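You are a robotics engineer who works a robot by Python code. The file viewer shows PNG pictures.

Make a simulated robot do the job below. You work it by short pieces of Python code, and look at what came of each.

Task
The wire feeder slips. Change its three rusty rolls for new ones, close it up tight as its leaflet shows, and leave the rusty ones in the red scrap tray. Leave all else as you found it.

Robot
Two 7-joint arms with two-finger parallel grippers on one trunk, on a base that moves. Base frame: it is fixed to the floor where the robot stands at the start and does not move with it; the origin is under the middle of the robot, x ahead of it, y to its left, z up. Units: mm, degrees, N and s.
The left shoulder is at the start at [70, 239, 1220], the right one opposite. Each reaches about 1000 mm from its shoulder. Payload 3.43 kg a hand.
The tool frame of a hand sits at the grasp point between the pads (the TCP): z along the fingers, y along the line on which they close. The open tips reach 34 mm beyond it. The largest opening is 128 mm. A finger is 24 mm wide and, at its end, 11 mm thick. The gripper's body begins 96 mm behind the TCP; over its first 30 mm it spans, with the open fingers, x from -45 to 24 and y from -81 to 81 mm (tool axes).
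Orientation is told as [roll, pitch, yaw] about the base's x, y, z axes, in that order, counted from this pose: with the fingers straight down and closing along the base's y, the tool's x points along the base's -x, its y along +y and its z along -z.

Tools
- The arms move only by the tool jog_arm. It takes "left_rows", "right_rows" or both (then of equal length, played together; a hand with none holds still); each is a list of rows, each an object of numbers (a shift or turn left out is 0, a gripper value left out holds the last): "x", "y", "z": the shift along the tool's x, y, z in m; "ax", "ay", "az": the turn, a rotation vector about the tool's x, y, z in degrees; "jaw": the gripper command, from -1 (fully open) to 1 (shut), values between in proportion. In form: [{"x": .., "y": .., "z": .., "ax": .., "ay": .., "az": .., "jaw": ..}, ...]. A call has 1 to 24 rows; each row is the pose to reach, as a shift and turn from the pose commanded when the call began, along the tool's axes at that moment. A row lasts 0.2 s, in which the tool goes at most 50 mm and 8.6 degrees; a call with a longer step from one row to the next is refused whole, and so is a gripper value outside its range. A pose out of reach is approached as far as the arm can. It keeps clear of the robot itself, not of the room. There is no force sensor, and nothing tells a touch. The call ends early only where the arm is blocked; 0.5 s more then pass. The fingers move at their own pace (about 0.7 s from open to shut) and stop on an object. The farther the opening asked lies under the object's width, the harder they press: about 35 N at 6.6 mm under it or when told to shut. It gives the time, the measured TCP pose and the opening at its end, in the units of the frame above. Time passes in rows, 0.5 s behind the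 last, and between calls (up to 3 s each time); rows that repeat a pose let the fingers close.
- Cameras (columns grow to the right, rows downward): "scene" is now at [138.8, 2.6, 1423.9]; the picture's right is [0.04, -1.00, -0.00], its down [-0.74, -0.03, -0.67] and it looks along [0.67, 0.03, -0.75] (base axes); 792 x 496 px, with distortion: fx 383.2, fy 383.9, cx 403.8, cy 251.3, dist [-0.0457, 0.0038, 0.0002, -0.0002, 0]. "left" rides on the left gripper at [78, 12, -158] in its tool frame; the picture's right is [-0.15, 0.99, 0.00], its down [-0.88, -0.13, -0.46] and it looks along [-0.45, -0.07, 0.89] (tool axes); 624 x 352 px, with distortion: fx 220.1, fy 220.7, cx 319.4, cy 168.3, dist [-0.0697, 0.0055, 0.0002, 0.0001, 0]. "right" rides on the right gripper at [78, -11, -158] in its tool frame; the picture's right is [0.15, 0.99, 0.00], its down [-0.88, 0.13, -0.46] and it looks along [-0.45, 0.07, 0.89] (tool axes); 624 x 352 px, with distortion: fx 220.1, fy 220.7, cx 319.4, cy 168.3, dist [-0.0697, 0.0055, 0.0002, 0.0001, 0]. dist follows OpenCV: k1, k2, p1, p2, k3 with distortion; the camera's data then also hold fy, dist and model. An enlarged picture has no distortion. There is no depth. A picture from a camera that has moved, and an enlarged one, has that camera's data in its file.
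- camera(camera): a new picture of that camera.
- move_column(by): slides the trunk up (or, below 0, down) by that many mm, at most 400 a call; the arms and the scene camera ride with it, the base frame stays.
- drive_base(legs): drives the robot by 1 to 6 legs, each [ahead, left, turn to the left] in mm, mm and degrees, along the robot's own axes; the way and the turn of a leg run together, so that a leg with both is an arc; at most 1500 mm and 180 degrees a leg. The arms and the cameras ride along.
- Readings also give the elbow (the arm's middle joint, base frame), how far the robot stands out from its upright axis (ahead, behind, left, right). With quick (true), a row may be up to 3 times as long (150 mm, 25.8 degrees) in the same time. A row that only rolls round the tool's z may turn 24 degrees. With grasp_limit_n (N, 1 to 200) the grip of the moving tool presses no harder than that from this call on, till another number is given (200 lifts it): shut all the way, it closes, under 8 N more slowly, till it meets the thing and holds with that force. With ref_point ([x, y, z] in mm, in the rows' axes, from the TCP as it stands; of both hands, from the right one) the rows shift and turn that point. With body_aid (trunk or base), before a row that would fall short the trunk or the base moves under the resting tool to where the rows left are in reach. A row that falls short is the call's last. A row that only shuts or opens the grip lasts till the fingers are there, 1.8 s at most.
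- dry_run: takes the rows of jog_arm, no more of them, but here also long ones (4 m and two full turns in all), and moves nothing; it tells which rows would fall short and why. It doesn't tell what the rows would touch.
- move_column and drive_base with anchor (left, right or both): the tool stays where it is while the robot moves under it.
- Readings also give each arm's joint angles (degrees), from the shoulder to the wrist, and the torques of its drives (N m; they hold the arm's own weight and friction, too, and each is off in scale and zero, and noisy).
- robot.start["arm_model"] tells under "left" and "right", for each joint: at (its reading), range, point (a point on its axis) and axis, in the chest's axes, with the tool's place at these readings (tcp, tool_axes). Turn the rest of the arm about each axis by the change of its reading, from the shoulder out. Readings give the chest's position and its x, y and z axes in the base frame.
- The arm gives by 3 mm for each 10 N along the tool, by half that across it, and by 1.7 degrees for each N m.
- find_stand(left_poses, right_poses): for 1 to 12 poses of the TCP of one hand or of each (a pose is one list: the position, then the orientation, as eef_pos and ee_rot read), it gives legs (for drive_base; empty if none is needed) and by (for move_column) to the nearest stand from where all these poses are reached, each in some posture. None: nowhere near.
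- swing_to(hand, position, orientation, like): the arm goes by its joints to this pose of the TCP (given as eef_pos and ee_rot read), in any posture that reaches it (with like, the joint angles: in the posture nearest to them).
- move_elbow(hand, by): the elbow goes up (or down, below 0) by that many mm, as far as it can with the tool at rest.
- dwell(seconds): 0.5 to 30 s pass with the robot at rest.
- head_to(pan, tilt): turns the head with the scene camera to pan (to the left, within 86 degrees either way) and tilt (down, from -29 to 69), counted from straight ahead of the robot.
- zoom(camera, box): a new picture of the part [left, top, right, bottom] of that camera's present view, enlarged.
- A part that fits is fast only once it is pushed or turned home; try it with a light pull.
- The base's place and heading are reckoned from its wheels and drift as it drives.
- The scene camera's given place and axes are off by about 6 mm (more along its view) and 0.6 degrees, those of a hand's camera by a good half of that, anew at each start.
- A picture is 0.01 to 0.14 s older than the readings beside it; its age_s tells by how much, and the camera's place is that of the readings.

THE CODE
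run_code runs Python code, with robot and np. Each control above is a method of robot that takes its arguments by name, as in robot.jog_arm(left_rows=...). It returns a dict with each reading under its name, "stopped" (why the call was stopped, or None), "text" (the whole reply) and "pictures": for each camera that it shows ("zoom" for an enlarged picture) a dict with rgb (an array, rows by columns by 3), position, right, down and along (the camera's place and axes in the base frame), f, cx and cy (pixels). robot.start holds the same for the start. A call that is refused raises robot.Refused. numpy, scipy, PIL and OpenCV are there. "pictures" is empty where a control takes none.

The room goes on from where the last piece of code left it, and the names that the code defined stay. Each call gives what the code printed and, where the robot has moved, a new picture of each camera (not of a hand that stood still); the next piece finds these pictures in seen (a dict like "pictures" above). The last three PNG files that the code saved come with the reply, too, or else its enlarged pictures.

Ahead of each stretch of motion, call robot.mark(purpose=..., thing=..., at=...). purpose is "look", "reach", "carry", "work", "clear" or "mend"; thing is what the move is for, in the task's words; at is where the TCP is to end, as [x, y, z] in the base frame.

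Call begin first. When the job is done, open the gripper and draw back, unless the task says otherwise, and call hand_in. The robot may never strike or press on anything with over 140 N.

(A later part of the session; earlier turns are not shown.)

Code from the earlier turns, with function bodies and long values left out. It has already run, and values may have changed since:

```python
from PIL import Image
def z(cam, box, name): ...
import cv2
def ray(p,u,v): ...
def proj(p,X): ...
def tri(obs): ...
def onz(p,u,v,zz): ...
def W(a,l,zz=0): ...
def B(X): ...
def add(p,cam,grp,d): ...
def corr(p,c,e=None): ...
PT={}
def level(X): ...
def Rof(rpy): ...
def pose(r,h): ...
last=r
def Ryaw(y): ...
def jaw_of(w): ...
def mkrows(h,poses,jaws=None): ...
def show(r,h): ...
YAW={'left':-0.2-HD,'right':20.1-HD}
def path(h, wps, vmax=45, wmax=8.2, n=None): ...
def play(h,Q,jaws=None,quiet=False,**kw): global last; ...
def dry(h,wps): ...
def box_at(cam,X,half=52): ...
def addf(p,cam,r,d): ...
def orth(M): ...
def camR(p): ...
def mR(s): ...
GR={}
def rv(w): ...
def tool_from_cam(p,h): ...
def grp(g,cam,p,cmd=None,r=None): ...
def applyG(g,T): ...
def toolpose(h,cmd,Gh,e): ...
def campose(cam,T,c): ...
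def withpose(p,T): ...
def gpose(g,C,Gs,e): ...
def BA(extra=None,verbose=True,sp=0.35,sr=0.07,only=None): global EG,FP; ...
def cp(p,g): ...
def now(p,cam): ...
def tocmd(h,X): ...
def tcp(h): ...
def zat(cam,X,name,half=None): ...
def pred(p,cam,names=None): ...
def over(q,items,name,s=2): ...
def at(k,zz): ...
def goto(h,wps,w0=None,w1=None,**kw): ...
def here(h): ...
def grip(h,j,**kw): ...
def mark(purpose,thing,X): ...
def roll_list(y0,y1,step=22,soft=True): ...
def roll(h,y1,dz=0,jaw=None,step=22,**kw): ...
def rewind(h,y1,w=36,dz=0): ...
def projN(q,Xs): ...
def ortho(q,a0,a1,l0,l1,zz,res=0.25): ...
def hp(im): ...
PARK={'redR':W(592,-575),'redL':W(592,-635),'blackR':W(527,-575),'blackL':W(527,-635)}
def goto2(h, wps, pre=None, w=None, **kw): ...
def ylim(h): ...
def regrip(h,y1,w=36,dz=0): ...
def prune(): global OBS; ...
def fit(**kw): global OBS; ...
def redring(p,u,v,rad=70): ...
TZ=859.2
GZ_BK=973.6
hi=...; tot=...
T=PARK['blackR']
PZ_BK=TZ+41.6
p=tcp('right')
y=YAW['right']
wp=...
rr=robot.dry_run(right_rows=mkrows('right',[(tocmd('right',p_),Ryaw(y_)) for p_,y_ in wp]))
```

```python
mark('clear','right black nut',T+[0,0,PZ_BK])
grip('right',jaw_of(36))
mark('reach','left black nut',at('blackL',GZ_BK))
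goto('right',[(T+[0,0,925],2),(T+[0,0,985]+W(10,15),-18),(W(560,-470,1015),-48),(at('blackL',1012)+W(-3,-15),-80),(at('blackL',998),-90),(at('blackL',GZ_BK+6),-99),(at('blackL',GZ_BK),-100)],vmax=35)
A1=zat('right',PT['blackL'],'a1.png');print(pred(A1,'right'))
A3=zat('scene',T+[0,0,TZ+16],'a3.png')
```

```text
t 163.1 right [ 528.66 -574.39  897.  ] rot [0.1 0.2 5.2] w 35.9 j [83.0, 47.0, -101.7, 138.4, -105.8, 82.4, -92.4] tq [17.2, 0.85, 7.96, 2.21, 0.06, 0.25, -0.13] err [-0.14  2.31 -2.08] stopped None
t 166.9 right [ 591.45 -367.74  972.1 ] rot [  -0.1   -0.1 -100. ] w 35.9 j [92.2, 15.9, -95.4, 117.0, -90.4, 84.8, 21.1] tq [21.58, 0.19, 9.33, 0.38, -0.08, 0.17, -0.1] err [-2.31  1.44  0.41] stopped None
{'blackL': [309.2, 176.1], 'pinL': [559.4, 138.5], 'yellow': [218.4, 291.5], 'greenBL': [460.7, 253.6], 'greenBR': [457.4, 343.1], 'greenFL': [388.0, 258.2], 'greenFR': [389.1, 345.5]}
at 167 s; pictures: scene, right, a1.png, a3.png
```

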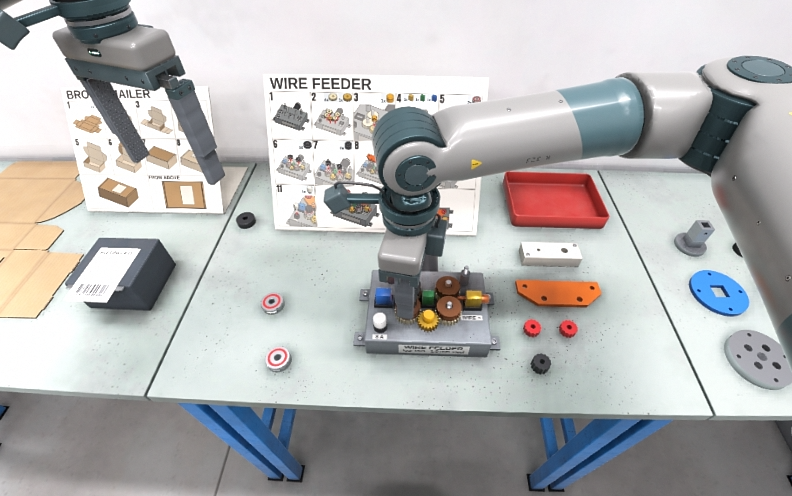

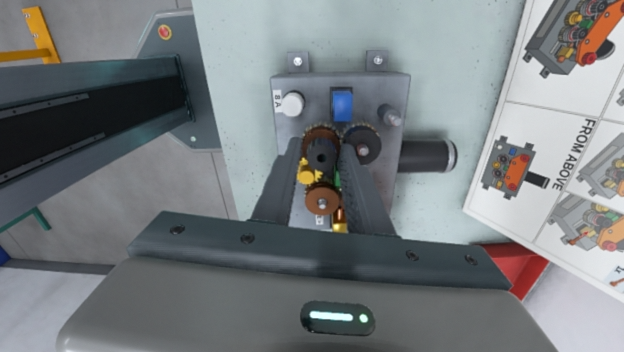

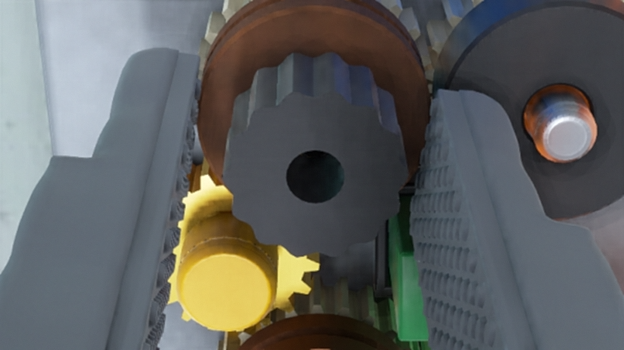

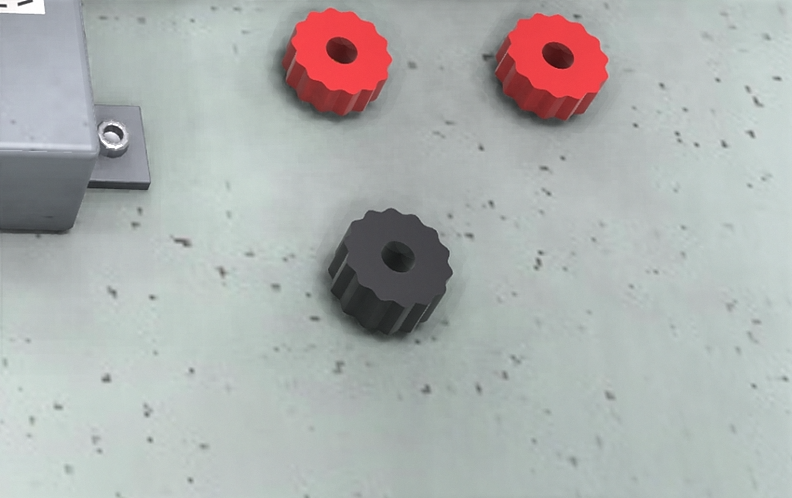

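```python
mark('work','left black nut',at('blackL',GZ_BK+6))
play('right',[here('right')+np.r_[W(0.6,0,0),0]],[1.0])
tot=0
lo,hi=ylim('right');tot+=hi-YAW['right'];roll('right',hi,dz=0.65)
for k in range(3):
    lo,hi=ylim('right');regrip('right',lo);lo,hi=ylim('right');tot+=hi-YAW['right'];r=roll('right',hi,dz=1.15,step=23.5)
    if r['stopped']: break
print(tot)
Z=z('right',[240,60,400,200],'k0.png')
lo,hi=ylim('right');regrip('right',lo);y=YAW['right']+(1475-tot);r=roll('right',y,dz=4,step=23.5)
Z=z('right',[240,60,400,200],'k1.png')
A3=z('scene',[362,240,494,323],'a3.png')
```

```text
t 167.5 right [ 593.07 -368.55  973.5 ] rot [   0.    -0.2 -100.1] w 25.6 j [92.2, 15.9, -95.4, 116.9, -90.4, 84.8, 21.0] tq [22.0, -0.01, 9.6, 0.0, -0.09, 0.19, -0.2] err [-1.3   0.63  1.81] stopped None
t 170.1 right [ 591.94 -367.28  972.7 ] rot [-0.1 -0.2 85.1] w 25.6 j [92.3, 15.8, -96.2, 116.9, -90.8, 83.8, -164.1] tq [22.52, 0.54, 9.4, -0.02, -0.26, 0.36, -0.2] err [-2.43  1.9   0.36] stopped None
t 178.8 right [ 592.02 -366.77  974.1 ] rot [ 0.3 -0.2 85. ] w 24.2 j [91.7, 16.0, -94.6, 116.8, -90.4, 85.3, -164.4] tq [21.34, 0.09, 8.49, 0.46, -0.59, 0.12, -0.2] err [-2.35  2.41  0.61] stopped None
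t 187.2 right [ 592.79 -366.42  975.6 ] rot [ 0.1  0.  84.8] w 26.1 j [91.3, 15.9, -94.2, 116.8, -90.7, 86.0, -164.1] tq [21.12, -0.38, 8.66, 0.47, -0.28, -0.08, -0.23] err [-1.57  2.76  0.96] stopped None
t 195.7 right [ 592.04 -367.31  977.1 ] rot [ 0.1 -0.1 84.5] w 25.6 j [92.0, 16.0, -94.2, 116.9, -90.1, 85.7, -163.8] tq [22.76, -0.36, 9.29, -0.48, -0.11, 0.52, -0.22] err [-2.33  1.87  1.31] stopped None
1175.1
t 204.4 right [ 593.6 -368.   979.7] rot [ 0.1  0.  54.4] w 24.6 j [91.5, 16.1, -94.0, 116.9, -90.4, 86.1, -133.9] tq [22.14, 0.37, 9.47, 0.41, -0.07, 0.18, -0.17] err [-0.77  1.18 -0.09] stopped None
at 204 s; pictures: scene, right, k0.png, k1.png, a3.png
```

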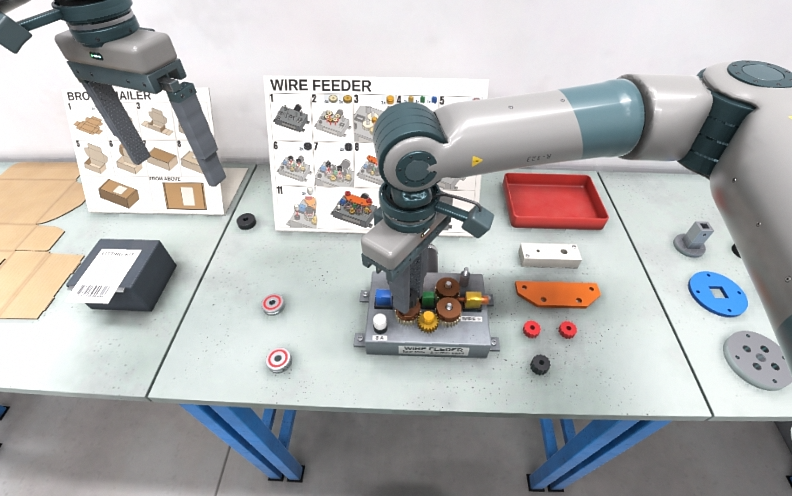

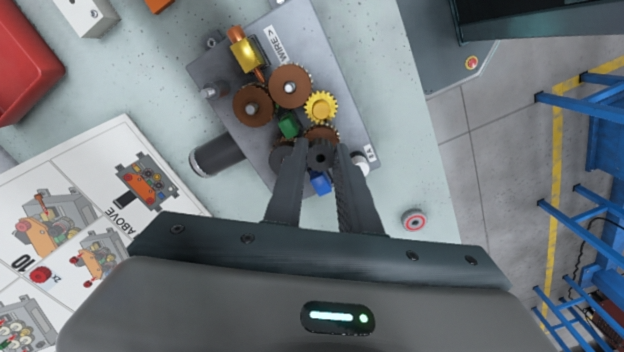

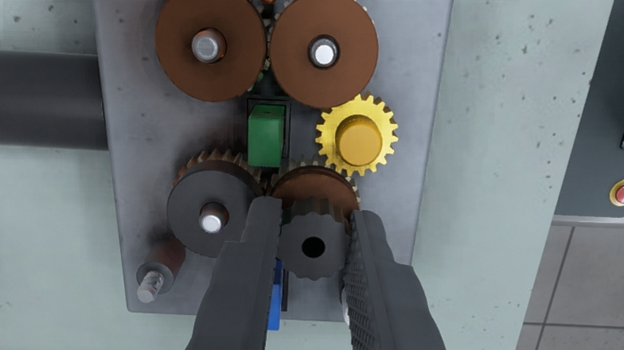

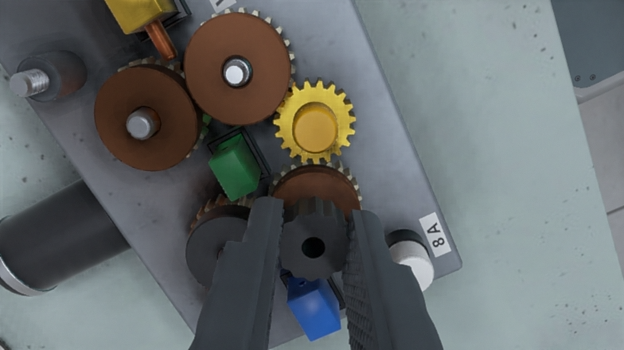

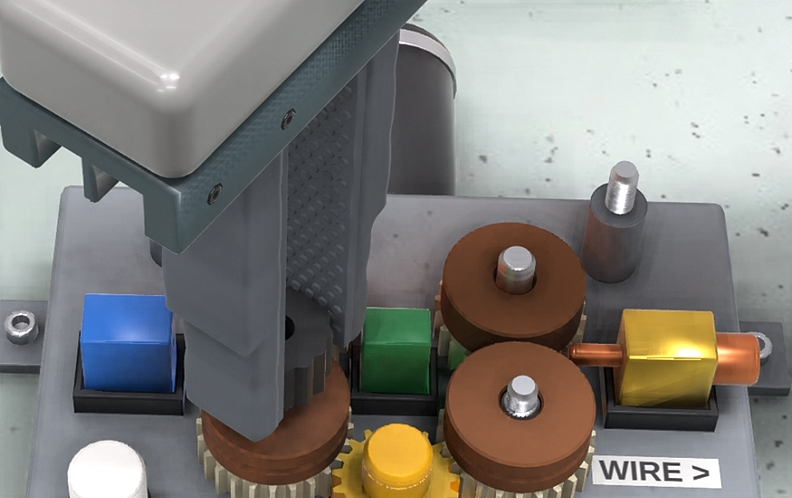

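```python
R5=z('right',[225,45,345,145],'r5.png');grp('r5','right',R5);print(pred(R5,'right'))
T=PARK['blackL'];PZ_BK+=1.0
mark('carry','left black nut',T+[0,0,PZ_BK])
p=tcp('right');y=YAW['right']
wp=[(p+[0,0,8],y),(p+[0,0,24]+W(-3,-3),y-3),(W(565,-480,1008),y-15),(T+W(6,40,975),y-32),(T+[0,0,940],y-40),(T+[0,0,PZ_BK+14],8),(T+[0,0,PZ_BK+3],7),(T+[0,0,PZ_BK],7)]
rr=robot.dry_run(right_rows=mkrows('right',[(tocmd('right',p_),Ryaw(y_)) for p_,y_ in wp]));print(rr['text'])
if 'short' not in rr['text']:
    goto('right',wp,vmax=35)
    A3=zat('scene',T+[0,0,TZ+16],'a3.png')
    S7=z('scene',[362,255,494,338],'s7.png');print(pred(S7,'scene'))
```

```text
{'blackR': [320.8, 163.4], 'pinR': [198.7, 225.7], 'redR': [16.4, 174.5], 'yellow': [439.3, 232.7], 'brFR': [211.1, 161.4], 'brMR': [49.5, 89.9], 'greenBL': [323.6, 325.8], 'greenBR': [291.7, 272.4], 'greenFL': [361.6, 312.1], 'greenFR': [329.6, 257.3], 'studR': [36.4, 169.6]}
every row is in reach
t 207.5 right [ 526.57 -635.67  901.3 ] rot [ 0.  -0.3  7. ] w 24.6 j [81.5, 57.7, -99.2, 139.4, -105.9, 82.8, -104.0] tq [13.9, 1.56, 7.15, 2.25, 0.08, 0.22, -0.16] err [-2.11  1.03  1.12] stopped None
{'blackL': [273.2, 230.9], 'blackR': [528.7, 238.2], 'blueBL': [81.9, 180.1], 'blueFL': [75.6, 225.4], 'blueFR': [167.5, 226.5], 'pinL': [277.2, 136.7], 'pinR': [517.7, 143.1], 'redL': [168.0, 19.1], 'redR': [631.9, 31.2], 'white': [101.9, 359.2], 'yellow': [397.1, 337.8], 'footBR': [757.5, 234.0], 'brBR': [671.1, 32.9], 'brFR': [565.9, 183.0], 'brMR': [679.2, 106.1], 'greenBL': [363.8, 194.3], 'greenBR': [431.5, 195.7], 'greenFL': [361.7, 227.9], 'greenFR': [429.8, 229.8], 'studR': [626.8, 53.3], 'footBL': [16.2, 211.4]}
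at 207 s; pictures: scene, right, r5.png, a3.png, s7.png
```

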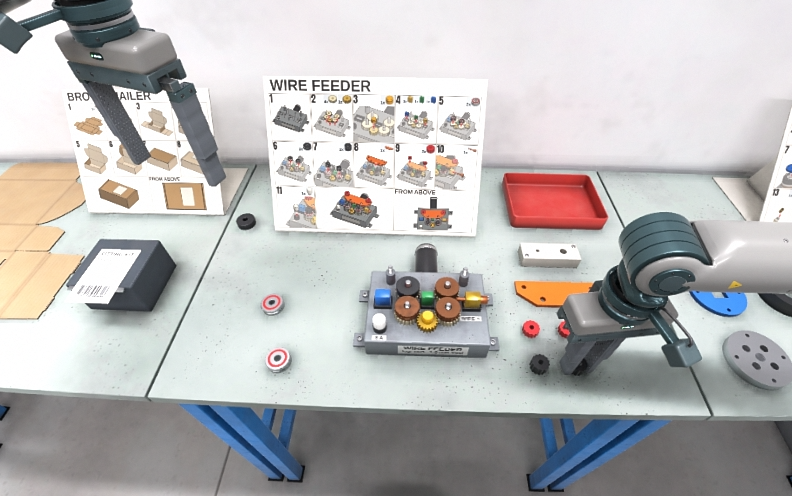

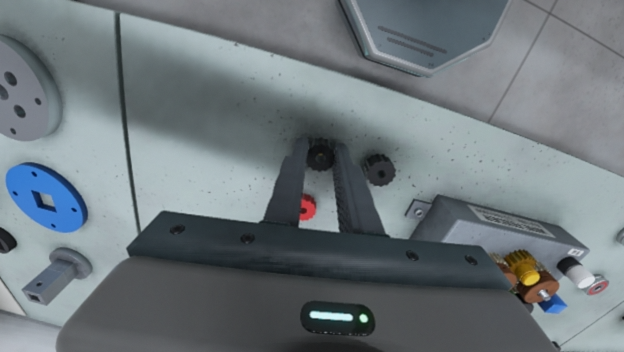

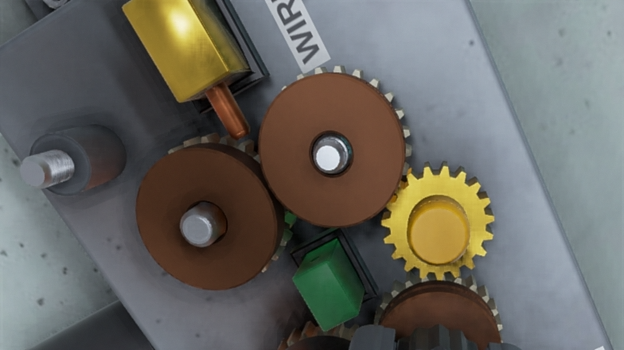

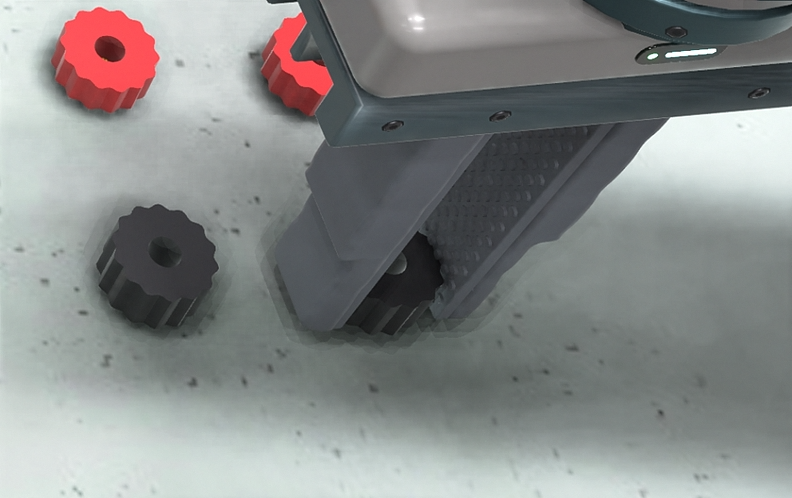

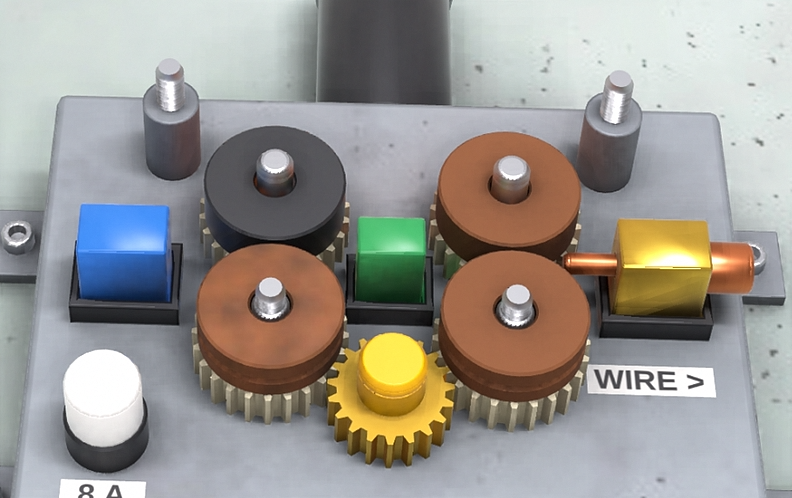

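```python
grp('s7','scene',S7);GR['s7']['loose']=15
add(S7,'scene','s7',dict(pinL=(275,159),pinR=(512,165),studR=(619.5,78.5),studL=(169,67),shL=(271,286),shR=(518,293.5),yellow=(393,360),white=(103,378),footBL=(17,234),
    rFR=(516.5,309),rFL=(270.5,303.5),rBR=(510,185),rBL=(275.5,179),greenBL=(359,217),greenBR=(425.5,218.5),blueBL=(82.5,204),tip=(565,263)))
add(R5,'right','r5',dict(pinR=(197.5,229),studR=(32.5,172),shR=(327.5,157.5),yellow=(439.5,235),rFR=(332,153),rBR=(204,223.5),tip=(240,132)))
fit(only=['r5','s7','pinL','pinR','shR','rFR','rBR','yellow','studR','tip','blackR'])
q=cp(R5,'r5')
a0,a1,l0,l1,res=555,675,-495,-365,0.15
im=ortho(q,a0,a1,l0,l1,932,res).copy()
def px(a,l): return (int(round((l1-l)/res)),int(round((a1-a)/res)))
def rect(c,th,s,w):
    e=np.array([np.cos(th),np.sin(th)]);f=np.array([-e[1],e[0]])
    for sg in (1,-1):
        P=[c+sg*e*r_+f*(s+t) for r_,t in ((w/2,-12),(w/2+12.1,-12),(w/2+12.1,12),(w/2,12))]
        cv2.polylines(im,[np.array([px(*p_) for p_ in P])],True,(0,255,0),1)
cF=B(PT['shR'])[:2];cB=B(PT['pinR'])[:2]
for c in (cF,cB):
    cv2.circle(im,px(*c),int(20/res),(255,255,0),1);cv2.circle(im,px(*c),int(5/res),(255,255,0),1)
rect(cF,0,0,43);rect(cB,np.pi/2,-3,48);rect(cF,np.pi/2,0,43)
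Image.fromarray(im).save('o.png')
```

```text
scene [-4.74  3.94 -5.55 -0.47  0.4   0.43] +- [2.06 2.64 1.4  0.25 0.19 0.13]
left [ 1.36 -0.04  1.86 -0.07  0.32  0.19] +- [0.62 0.71 0.78 0.17 0.15 0.08]
right [-1.03 -2.22 -3.29  0.06 -0.04 -0.04] +- [0.32 0.53 0.77 0.12 0.08 0.07]
G {'left': array([ 0.26,  0.92, -0.94,  0.01,  0.04,  0.04]), 'right': array([-2.18,  0.94,  1.53,  0.03,  0.14,  0.07])} F [11.65  0.84  0.03] [0.08 0.13 0.67]
r5 [-0.04 -0.25 -0.62 -0.    0.02 -0.08]
s7 [-5.59 -1.44  7.82  0.12 -0.56 -0.06]
blackR [ 591.52 -431.48  953.3 ] +- [0.38 0.36 0.95]
pinL [ 631.98 -367.97  940.15] +- [0.37 0.34 0.95]
pinR [ 631.4  -431.96  940.24] +- [0.37 0.34 0.96]
rBR [ 632.24 -432.1   930.83] +- [0.73 0.46 1.57]
rFR [ 590.82 -431.74  932.22] +- [0.53 0.4  1.31]
shR [ 591.37 -431.61  938.54] +- [0.52 0.4  1.31]
studR [ 656.87 -462.3   947.59] +- [0.53 0.37 1.13]
tip [ 612.31 -447.2   922.6 ] +- [0.64 0.43 1.49]
yellow [ 575.23 -399.29  931.36] +- [0.39 0.36 1.  ]
rms 0.6807071552687741 [('l1', 'white', [-0.5, 2.6]), ('s4', 'brMR', [0.5, -2.3]), ('s4', 'greenFR', [-2.0, 1.0]), ('r4', 'brFR', [-2.4, -0.6]), ('r4', 'greenFR', [-2.4, -1.3])]
fing [-0.18  0.96 -0.71 -0.3  -0.94 -0.45 -0.33  0.9   0.16 -0.05 -0.23 -0.76
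 -0.41  0.25  0.45  0.43 -0.31  0.43  0.02 -0.7   0.48  0.2   0.64 -0.57]
at 207 s; pictures: o.png
```

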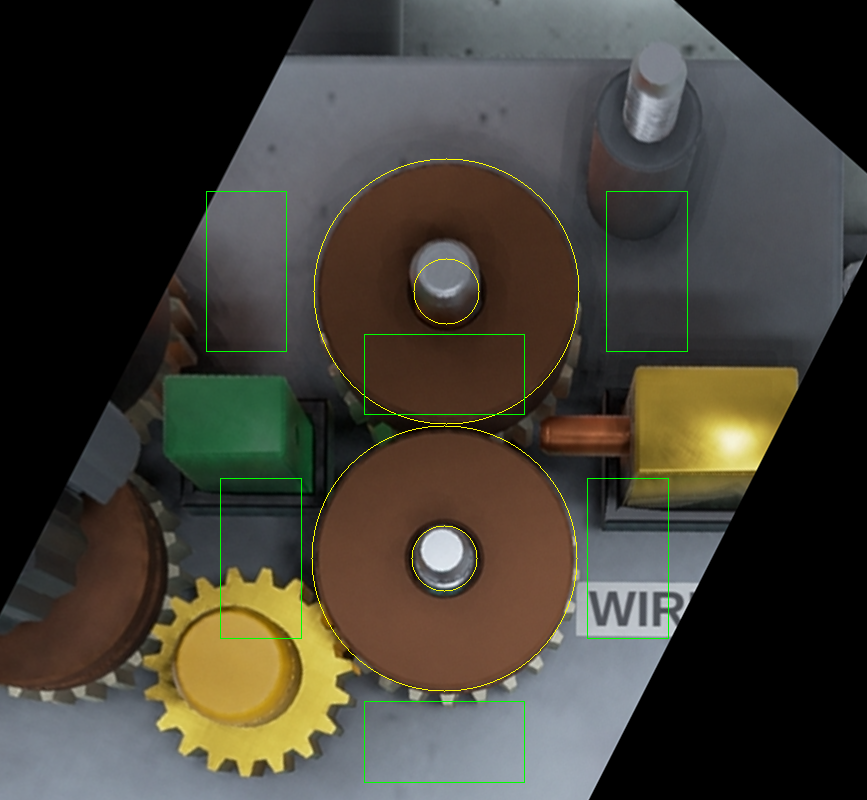

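```python
T1=z('scene',[470,155,630,255],'tray.png')
q=cp(T1,'s7')
im=ortho(q,780,1060,-840,-470,890,0.5);Image.fromarray(im).save('o.png')
```

```text
at 207 s; pictures: tray.png, o.png
```

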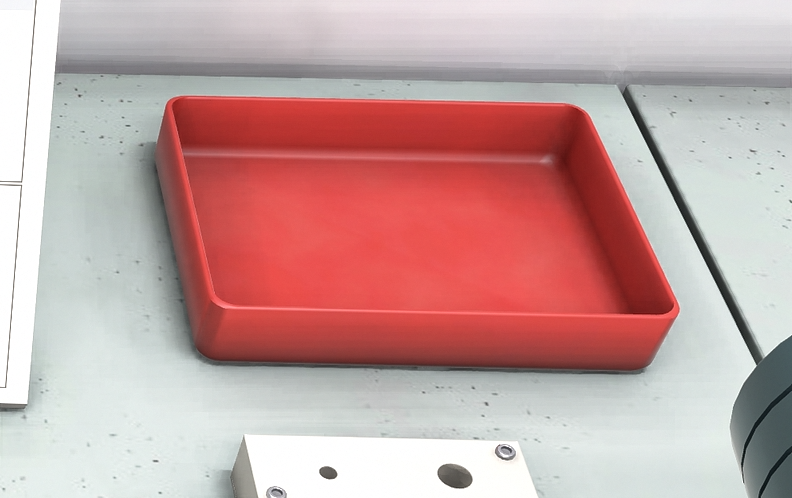

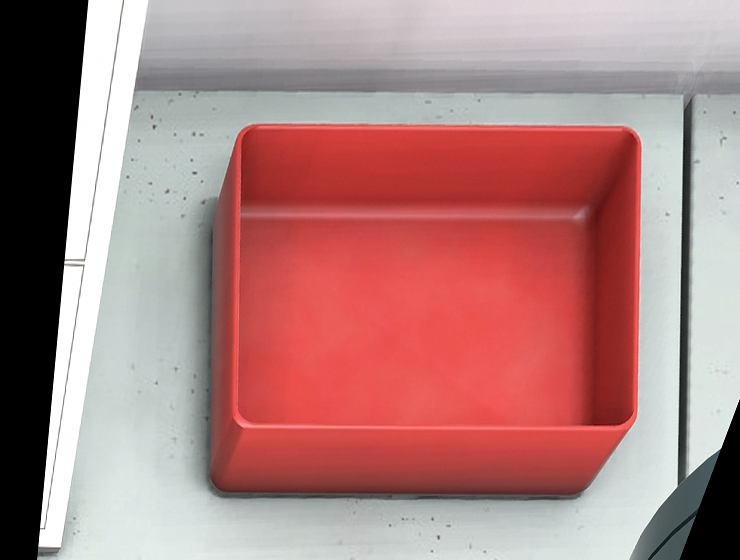

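```python
mark('clear','left black nut',T+[0,0,PZ_BK])
grip('right',jaw_of(36))
GZ_RR=955.3
RB=at('pinR',0)+W(2.5,0)
mark('reach','rusty rear roll',RB+[0,0,GZ_RR])
Q=path('right',[(tocmd('right',p),y) for p,y in [(T+[0,0,925],7),(T+[0,0,985]+W(10,15),5),(W(590,-510,1008),2),(RB+W(-4,-10,1002),-0.6),(RB+[0,0,990],-0.6),(RB+[0,0,976],-0.6)]],vmax=33)
play('right',Q,[jaw_of(w) for w in np.interp(np.arange(len(Q)),[2,7],[36,48])])
A1=zat('right',at('pinR',935),'a1.png');print(pred(A1,'right'))
A3=z('scene',[380,240,512,323],'a3.png')
TS=[W(897,-738),W(897,-684),W(897,-630)]
for t_ in TS: dry('right',[(t_+[0,0,960],-40),(t_+[0,0,898],-40)])
```

```text
t 208.7 right [ 526.65 -634.31  899.5 ] rot [ 0.  -0.2  7. ] w 35.6 j [81.4, 57.5, -99.2, 139.4, -105.9, 82.8, -103.9] tq [15.29, 0.92, 7.86, 2.77, -0.11, 0.19, -0.11] err [-2.03  2.39 -0.68] stopped None
t 211.6 right [ 633.99 -431.45  973.5 ] rot [ 0.   0.  -0.4] w 47.7 j [91.1, 24.8, -93.4, 115.3, -90.5, 86.9, -89.3] tq [22.75, -0.16, 9.26, 0.54, -0.05, 0.22, -0.08] err [-1.64  2.22 -1.08] stopped None
{'pinR': [310.3, 188.8], 'brFR': [244.4, 105.3], 'brMR': [30.4, 231.5], 'greenBL': [572.6, 128.9], 'greenBR': [464.3, 114.1], 'greenFL': [598.5, 58.7], 'greenFR': [485.8, 44.2], 'studR': [104.5, 326.1], 'rBR': [308.5, 172.2], 'tip': [234.6, 30.6]}
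every row is in reach
every row is in reach
every row is in reach
at 212 s; pictures: scene, right, a1.png, a3.png
```

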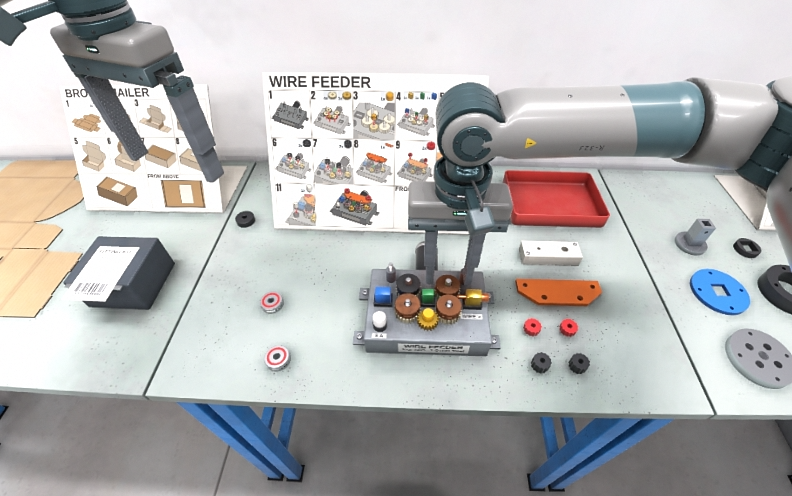

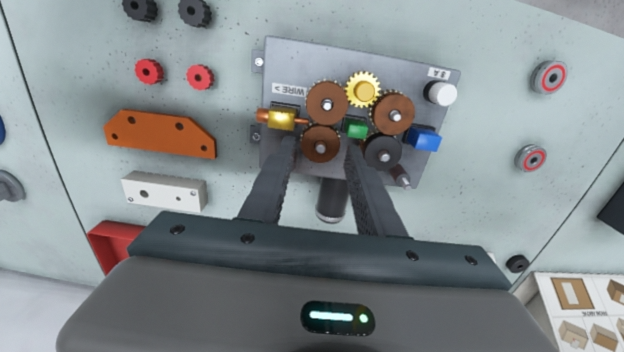

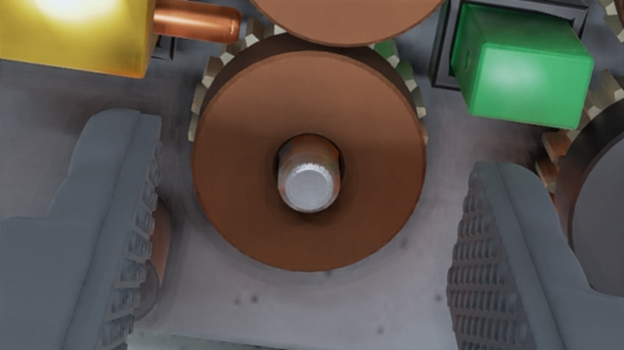

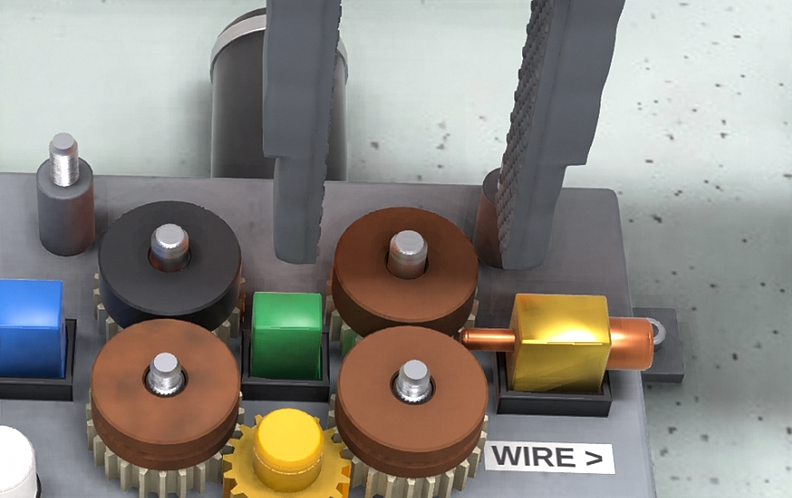

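```python
goto('right',[(RB+[0,0,GZ_RR],-0.6)],n=3)
r=grip('right',1.0)
A1=zat('right',at('pinR',935),'a1.png')
if 35<r['right_grip_width']<41:
    mark('carry','rusty rear roll',TS[0]+[0,0,900])
    h0=here('right')
    play('right',[h0+[0,0,d,0] for d in (2,8,17,28,36)])
    A2=zat('right',at('pinR',935),'a2.png')
    A3=z('scene',[380,240,512,323],'a3.png')
```

```text
t 213.1 right [ 633.52 -431.28  954.1 ] rot [-0.2 -0.1 -0.4] w 47.7 j [89.4, 24.8, -95.2, 115.4, -93.2, 85.3, -89.0] tq [22.28, 0.1, 9.67, 0.73, -0.03, 0.2, -0.14] err [-2.15  2.42  0.22] stopped None
t 213.7 right [ 633.64 -431.54  954.1 ] rot [-0.2  0.  -0.4] w 38.3 j [89.4, 24.8, -95.2, 115.4, -93.1, 85.4, -89.0] tq [22.48, -0.63, 9.55, 0.49, -0.05, 0.15, -0.16] err [-2.03  2.16  0.22] stopped None
t 215.2 right [ 633.53 -432.99  990.5 ] rot [-0.2  0.  -0.4] w 38.3 j [92.4, 25.0, -92.8, 115.8, -89.1, 87.5, -89.1] tq [23.62, 0.04, 10.03, 0.13, 0.03, 0.27, -0.19] err [-2.14  0.71  0.62] stopped None
at 215 s; pictures: scene, right, a1.png, a2.png, a3.png
```

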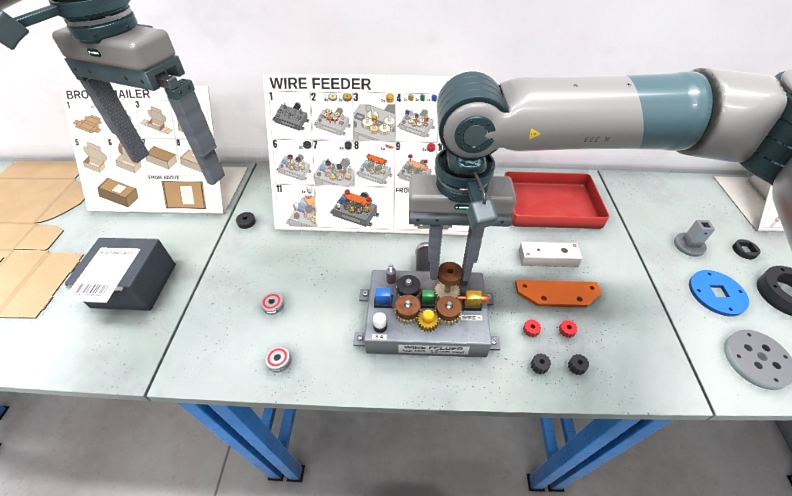

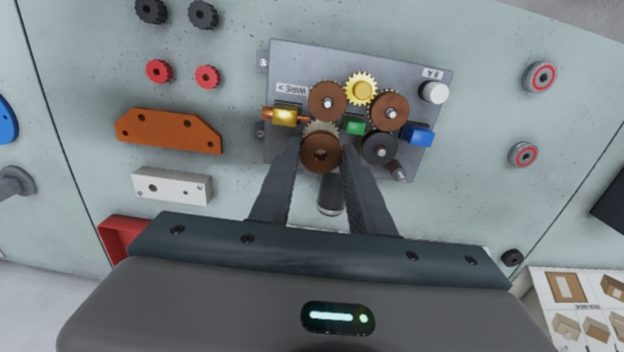

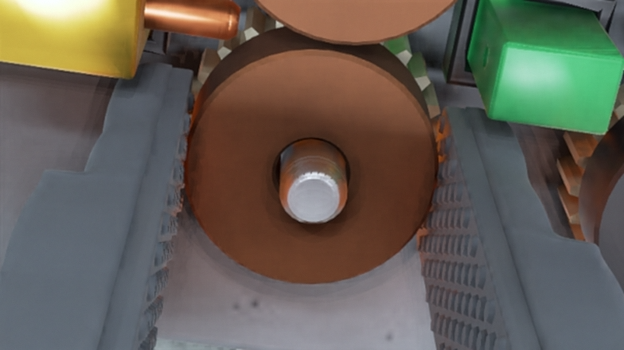

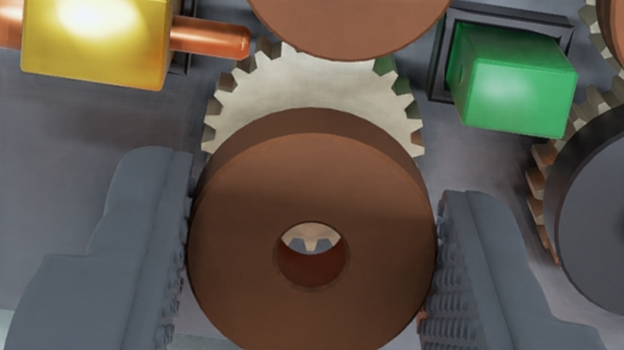

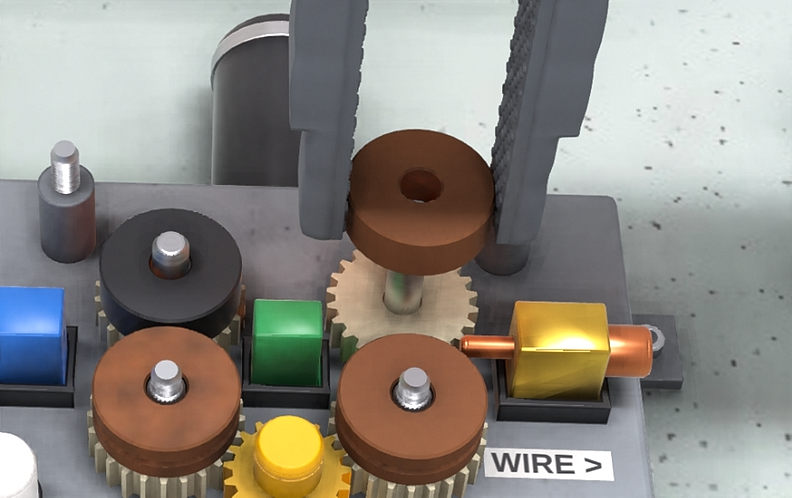

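```python
T=TS[0];p=tcp('right')
goto('right',[(p+[0,0,14]+W(4,-10),-2),(W(730,-590,1005),-20),(T+W(-15,12,975),-38),(T+[0,0,945],-40),(T+[0,0,906],-40),(T+[0,0,900.5],-40)],vmax=40)
A2=zat('right',T+[0,0,875],'a2.png',80)
A3=zat('scene',T+[0,0,875],'a3.png')
```

```text
t 219.0 right [ 897.05 -740.09  899.7 ] rot [  0.1  -0.1 -40.1] w 38.3 j [84.0, 33.6, -93.3, 54.5, -90.4, 81.4, -118.9] tq [28.16, 0.3, 8.19, -0.54, -0.11, 0.27, -0.08] err [-1.48  0.01 -0.32] stopped None
at 219 s; pictures: scene, right, a2.png, a3.png
```

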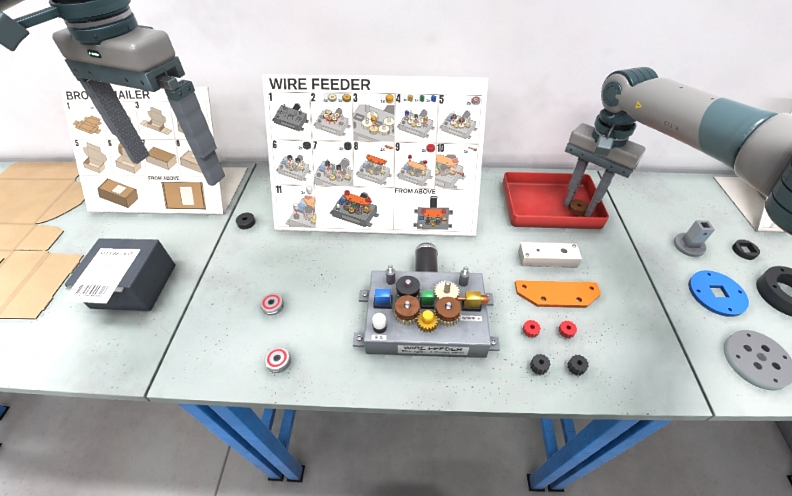

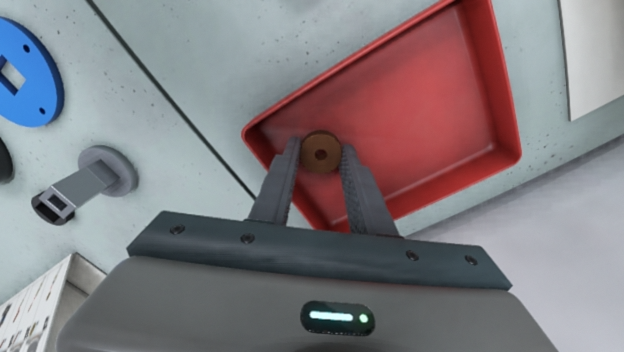

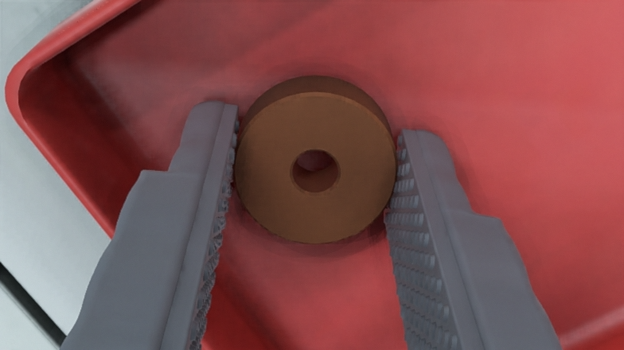

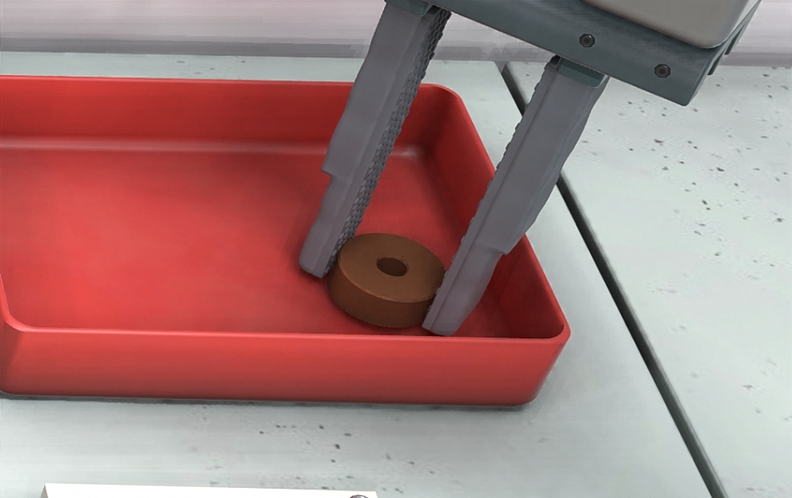

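```python
mark('clear','rusty rear roll',T+[0,0,900.5])
grip('right',jaw_of(46))
GZ_FR=955.3
FRc=W(591.4,-430.6)
mark('reach','rusty front right roll',FRc+[0,0,GZ_FR])
Q=path('right',[(tocmd('right',p),y) for p,y in [(T+[0,0,935],-40),(T+W(-15,8,980),-44),(W(730,-600,1008),-65),(FRc+W(12,-15,1003),-89),(FRc+[0,0,990],-90.6),(FRc+[0,0,977],-90.6)]],vmax=40)
play('right',Q,[jaw_of(w) for w in np.interp(np.arange(len(Q)),[2,7],[46,43])])
A1=zat('right',W(605,-431,935),'a1.png');print(pred(A1,'right'))
A3=z('scene',[380,240,512,323],'a3.png')
```

```text
t 219.6 right [ 896.62 -739.82  899.8 ] rot [  0.   -0.1 -40.2] w 46.0 j [84.0, 33.5, -93.3, 54.6, -90.4, 81.4, -118.8] tq [26.72, -0.36, 8.06, -0.08, 0.03, 0.25, -0.22] err [-1.92  0.28 -0.22] stopped None
t 223.8 right [ 591.02 -431.76  976.9 ] rot [  0.2   0.2 -90.5] w 43.6 j [92.2, 25.0, -94.2, 123.0, -90.5, 86.1, 8.3] tq [20.7, 0.33, 8.84, 0.34, -0.17, 0.07, -0.23] err [-2.11  0.5   1.41] stopped None
{'blackR': [231.2, 211.7], 'pinR': [468.5, 212.3], 'brFR': [382.4, 264.8], 'greenBR': [409.6, 58.1], 'greenFR': [336.7, 46.5], 'rBR': [464.1, 191.2], 'rFR': [226.6, 161.4], 'shR': [230.0, 175.5], 'tip': [331.6, 234.8]}
at 224 s; pictures: scene, right, a1.png, a3.png
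```

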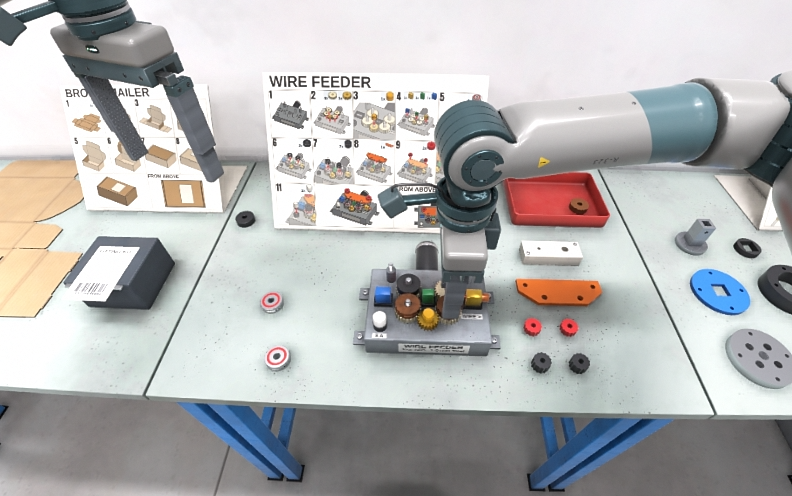

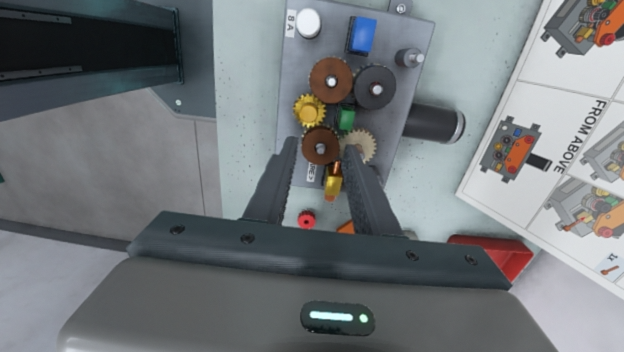

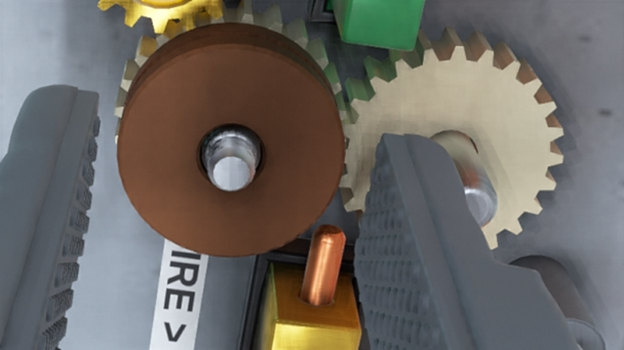

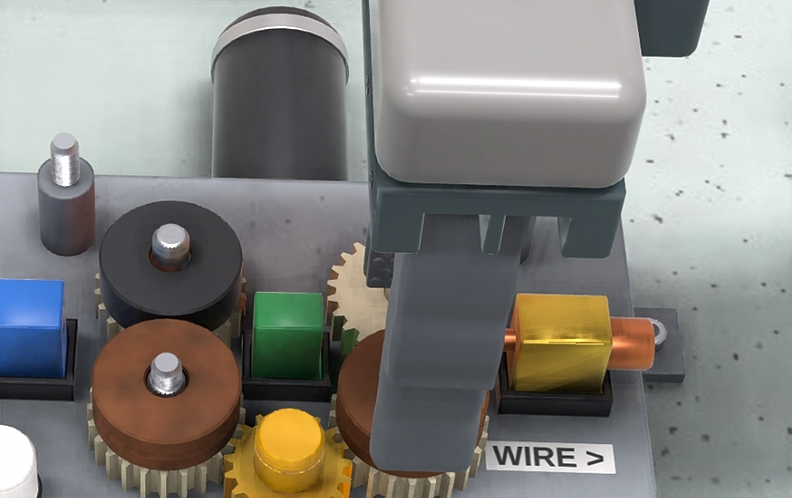

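```python
goto('right',[(FRc+[0,0,GZ_FR],-90.6)],n=4)
A1=zat('right',W(600,-431,932),'a1.png');print(pred(A1,'right'))
if abs(last['right_eef_pos'][2]-GZ_FR)<3:
    r=grip('right',1.0)
    FR_CMD=here('right').copy()
    if 35<r['right_grip_width']<41:
        mark('carry','rusty front right roll',TS[1]+[0,0,900])
        h0=here('right')
        play('right',[h0+[0,0,d,0] for d in (2,8,17,28,36)])
        A2=z('right',[270,125,374,184],'a2.png');FRREF=A2
        A3=z('scene',[380,240,512,323],'a3.png')
```

```text
t 225.0 right [ 591.55 -430.89  955.4 ] rot [  0.2   0.2 -90.5] w 43.6 j [90.8, 24.8, -96.3, 122.7, -93.0, 84.5, 8.3] tq [21.1, -0.51, 9.15, 0.04, -0.15, 0.04, -0.1] err [-1.63  1.39  1.61] stopped None
{'blackR': [255.6, 233.4], 'pinR': [516.2, 229.5], 'brFR': [421.1, 285.4], 'greenBR': [452.1, 61.6], 'greenFR': [372.0, 49.5], 'rBR': [510.4, 204.0], 'rFR': [250.5, 172.4], 'shR': [254.2, 189.4], 'tip': [364.8, 248.2]}
t 225.6 right [ 591.55 -430.89  955.2 ] rot [  0.1   0.1 -90.5] w 37.9 j [90.8, 24.8, -96.3, 122.6, -92.9, 84.5, 8.3] tq [21.26, -0.76, 9.82, -0.11, -0.05, 0.19, -0.18] err [-1.63  1.39  1.41] stopped None
t 227.1 right [ 591.81 -430.77  989.5 ] rot [  0.2   0.2 -90.5] w 37.9 j [93.8, 24.9, -93.6, 122.9, -88.5, 86.4, 8.2] tq [22.29, -0.79, 9.61, -0.57, 0.04, 0.27, -0.13] err [-1.37  1.51 -0.29] stopped None
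at 227 s; pictures: scene, right, a1.png, a2.png, a3.png
```

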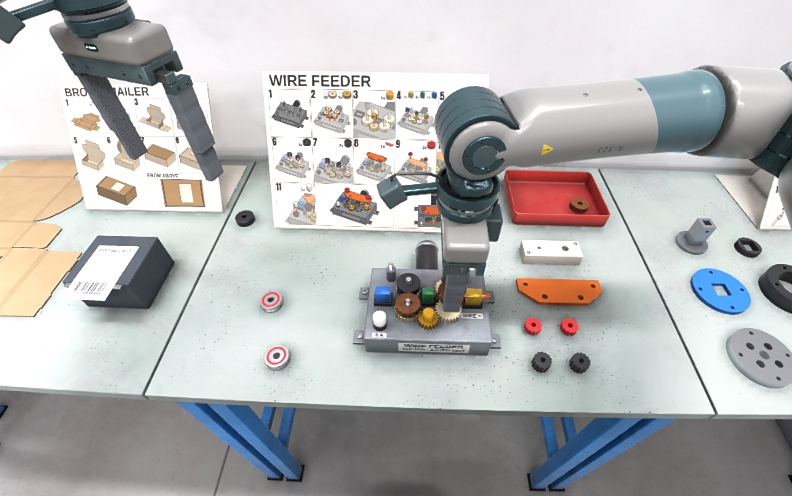

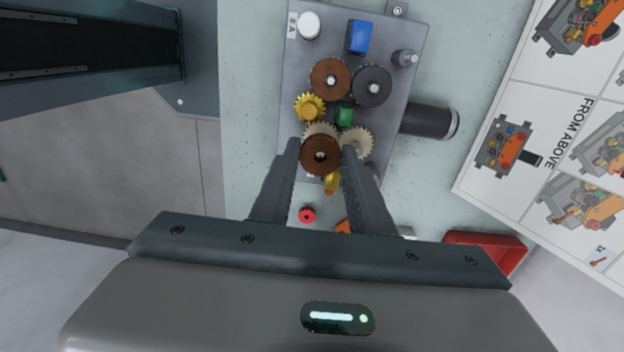

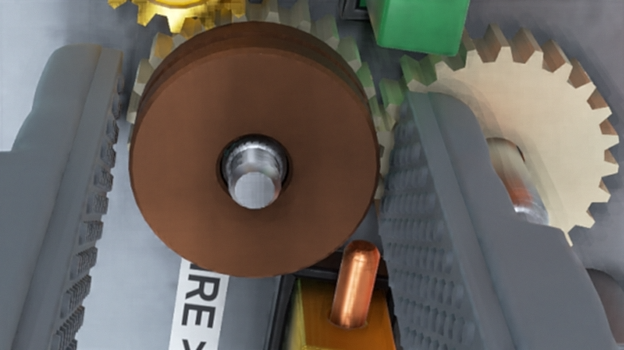

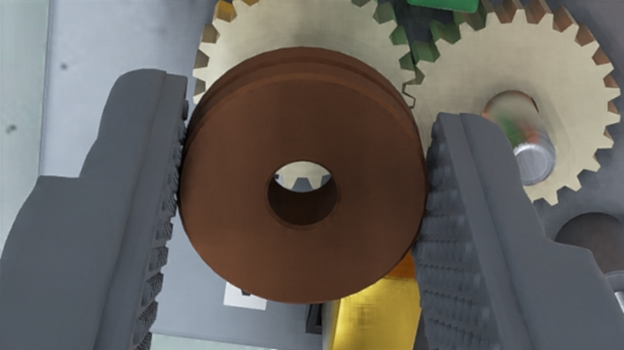

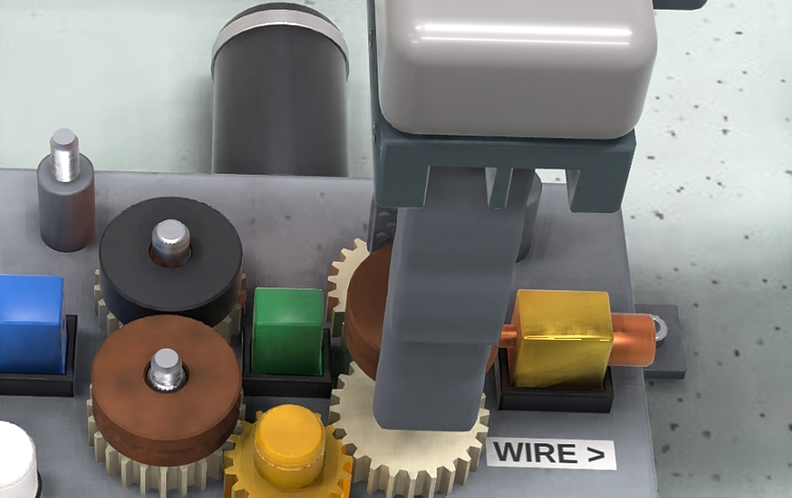

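```python
T=TS[1];p=tcp('right')
goto('right',[(p+[0,0,14]+W(2,-10),-89),(W(715,-585,1005),-64),(T+W(-15,8,975),-42),(T+[0,0,945],-40),(T+[0,0,906],-40),(T+[0,0,900],-40)],vmax=40)
mark('clear','rusty front right roll',T+W(-15,5,985))
grip('right',jaw_of(45))
goto('right',[(T+[0,0,935],-40),(T+W(-15,5,985),-42)],vmax=40)
A3=zat('scene',T+[0,0,875],'a3.png')
S8=z('scene',[362,250,494,333],'s8.png')
print(last['text'])
```

```text
t 230.9 right [ 895.93 -684.33  900.5 ] rot [  0.2  -0.1 -40.1] w 37.9 j [83.8, 30.7, -92.8, 58.0, -91.5, 81.7, -112.5] tq [27.29, 0.06, 8.0, 0.9, -0.04, 0.07, -0.08] err [-2.67  1.77  1.05] stopped None
t 232.2 right [ 895.67 -684.45  900.  ] rot [  0.2  -0.1 -40.1] w 45.0 j [83.8, 30.8, -92.8, 58.0, -91.5, 81.7, -112.5] tq [27.47, 0.98, 8.21, 0.46, -0.06, 0.24, -0.11] err [-2.93  1.65  0.55] stopped None
t 233.5 right [ 879.47 -678.67  984.7 ] rot [  0.   -0.1 -42. ] w 45.0 j [90.3, 33.9, -91.3, 65.9, -89.5, 88.8, -106.1] tq [26.93, -0.71, 8.56, 0.0, 0.05, 0.22, -0.16] err [-3.96  2.31  0.29] stopped None
time: 233.5
left_eef_pos: [654.1, 191.8, 1155.5]
left_ee_rot: [-0.3, 0.1, -0.2]
left_grip_width: 128.1
left_joint angles: [104.3, 55.6, -83.4, 107.4, -76.3, 104.7, -146.3]
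left_joint torques: [16.52, -6.61, 6.99, -0.62, 0.24, -0.46, 0.25]
left_elbow: [361.4, 343.5, 1304.2]
right_eef_pos: [1060.3, -331.4, 984.7]
right_ee_rot: [0.0, -0.1, -21.7]
right_grip_width: 45.0
right_joint angles: [90.3, 33.9, -91.3, 65.9, -89.5, 88.8, -106.1]
right_joint torques: [26.93, -0.71, 8.56, 0.0, 0.05, 0.22, -0.16]
right_elbow: [822.4, -578.4, 1230.7]
right joints allow a turn about the tool's z of: [280.0, -60.0]
trunk travel left (down, up): [-710.0, 230.0]
robot x, y, heading: [248.5, -310.8, 20.1]
stands out: [813.0, 299.0, 652.0, 523.0]
chest position: [255.9, -307.8, 1229.1]
chest axes: [[0.9388, 0.3444, -0.0045], [-0.3444, 0.9388, -0.0004], [0.0041, 0.0019, 1.0]]
head pan, tilt: [2.2, 47.9]
at 233 s; pictures: scene, right, a3.png, s8.png
```

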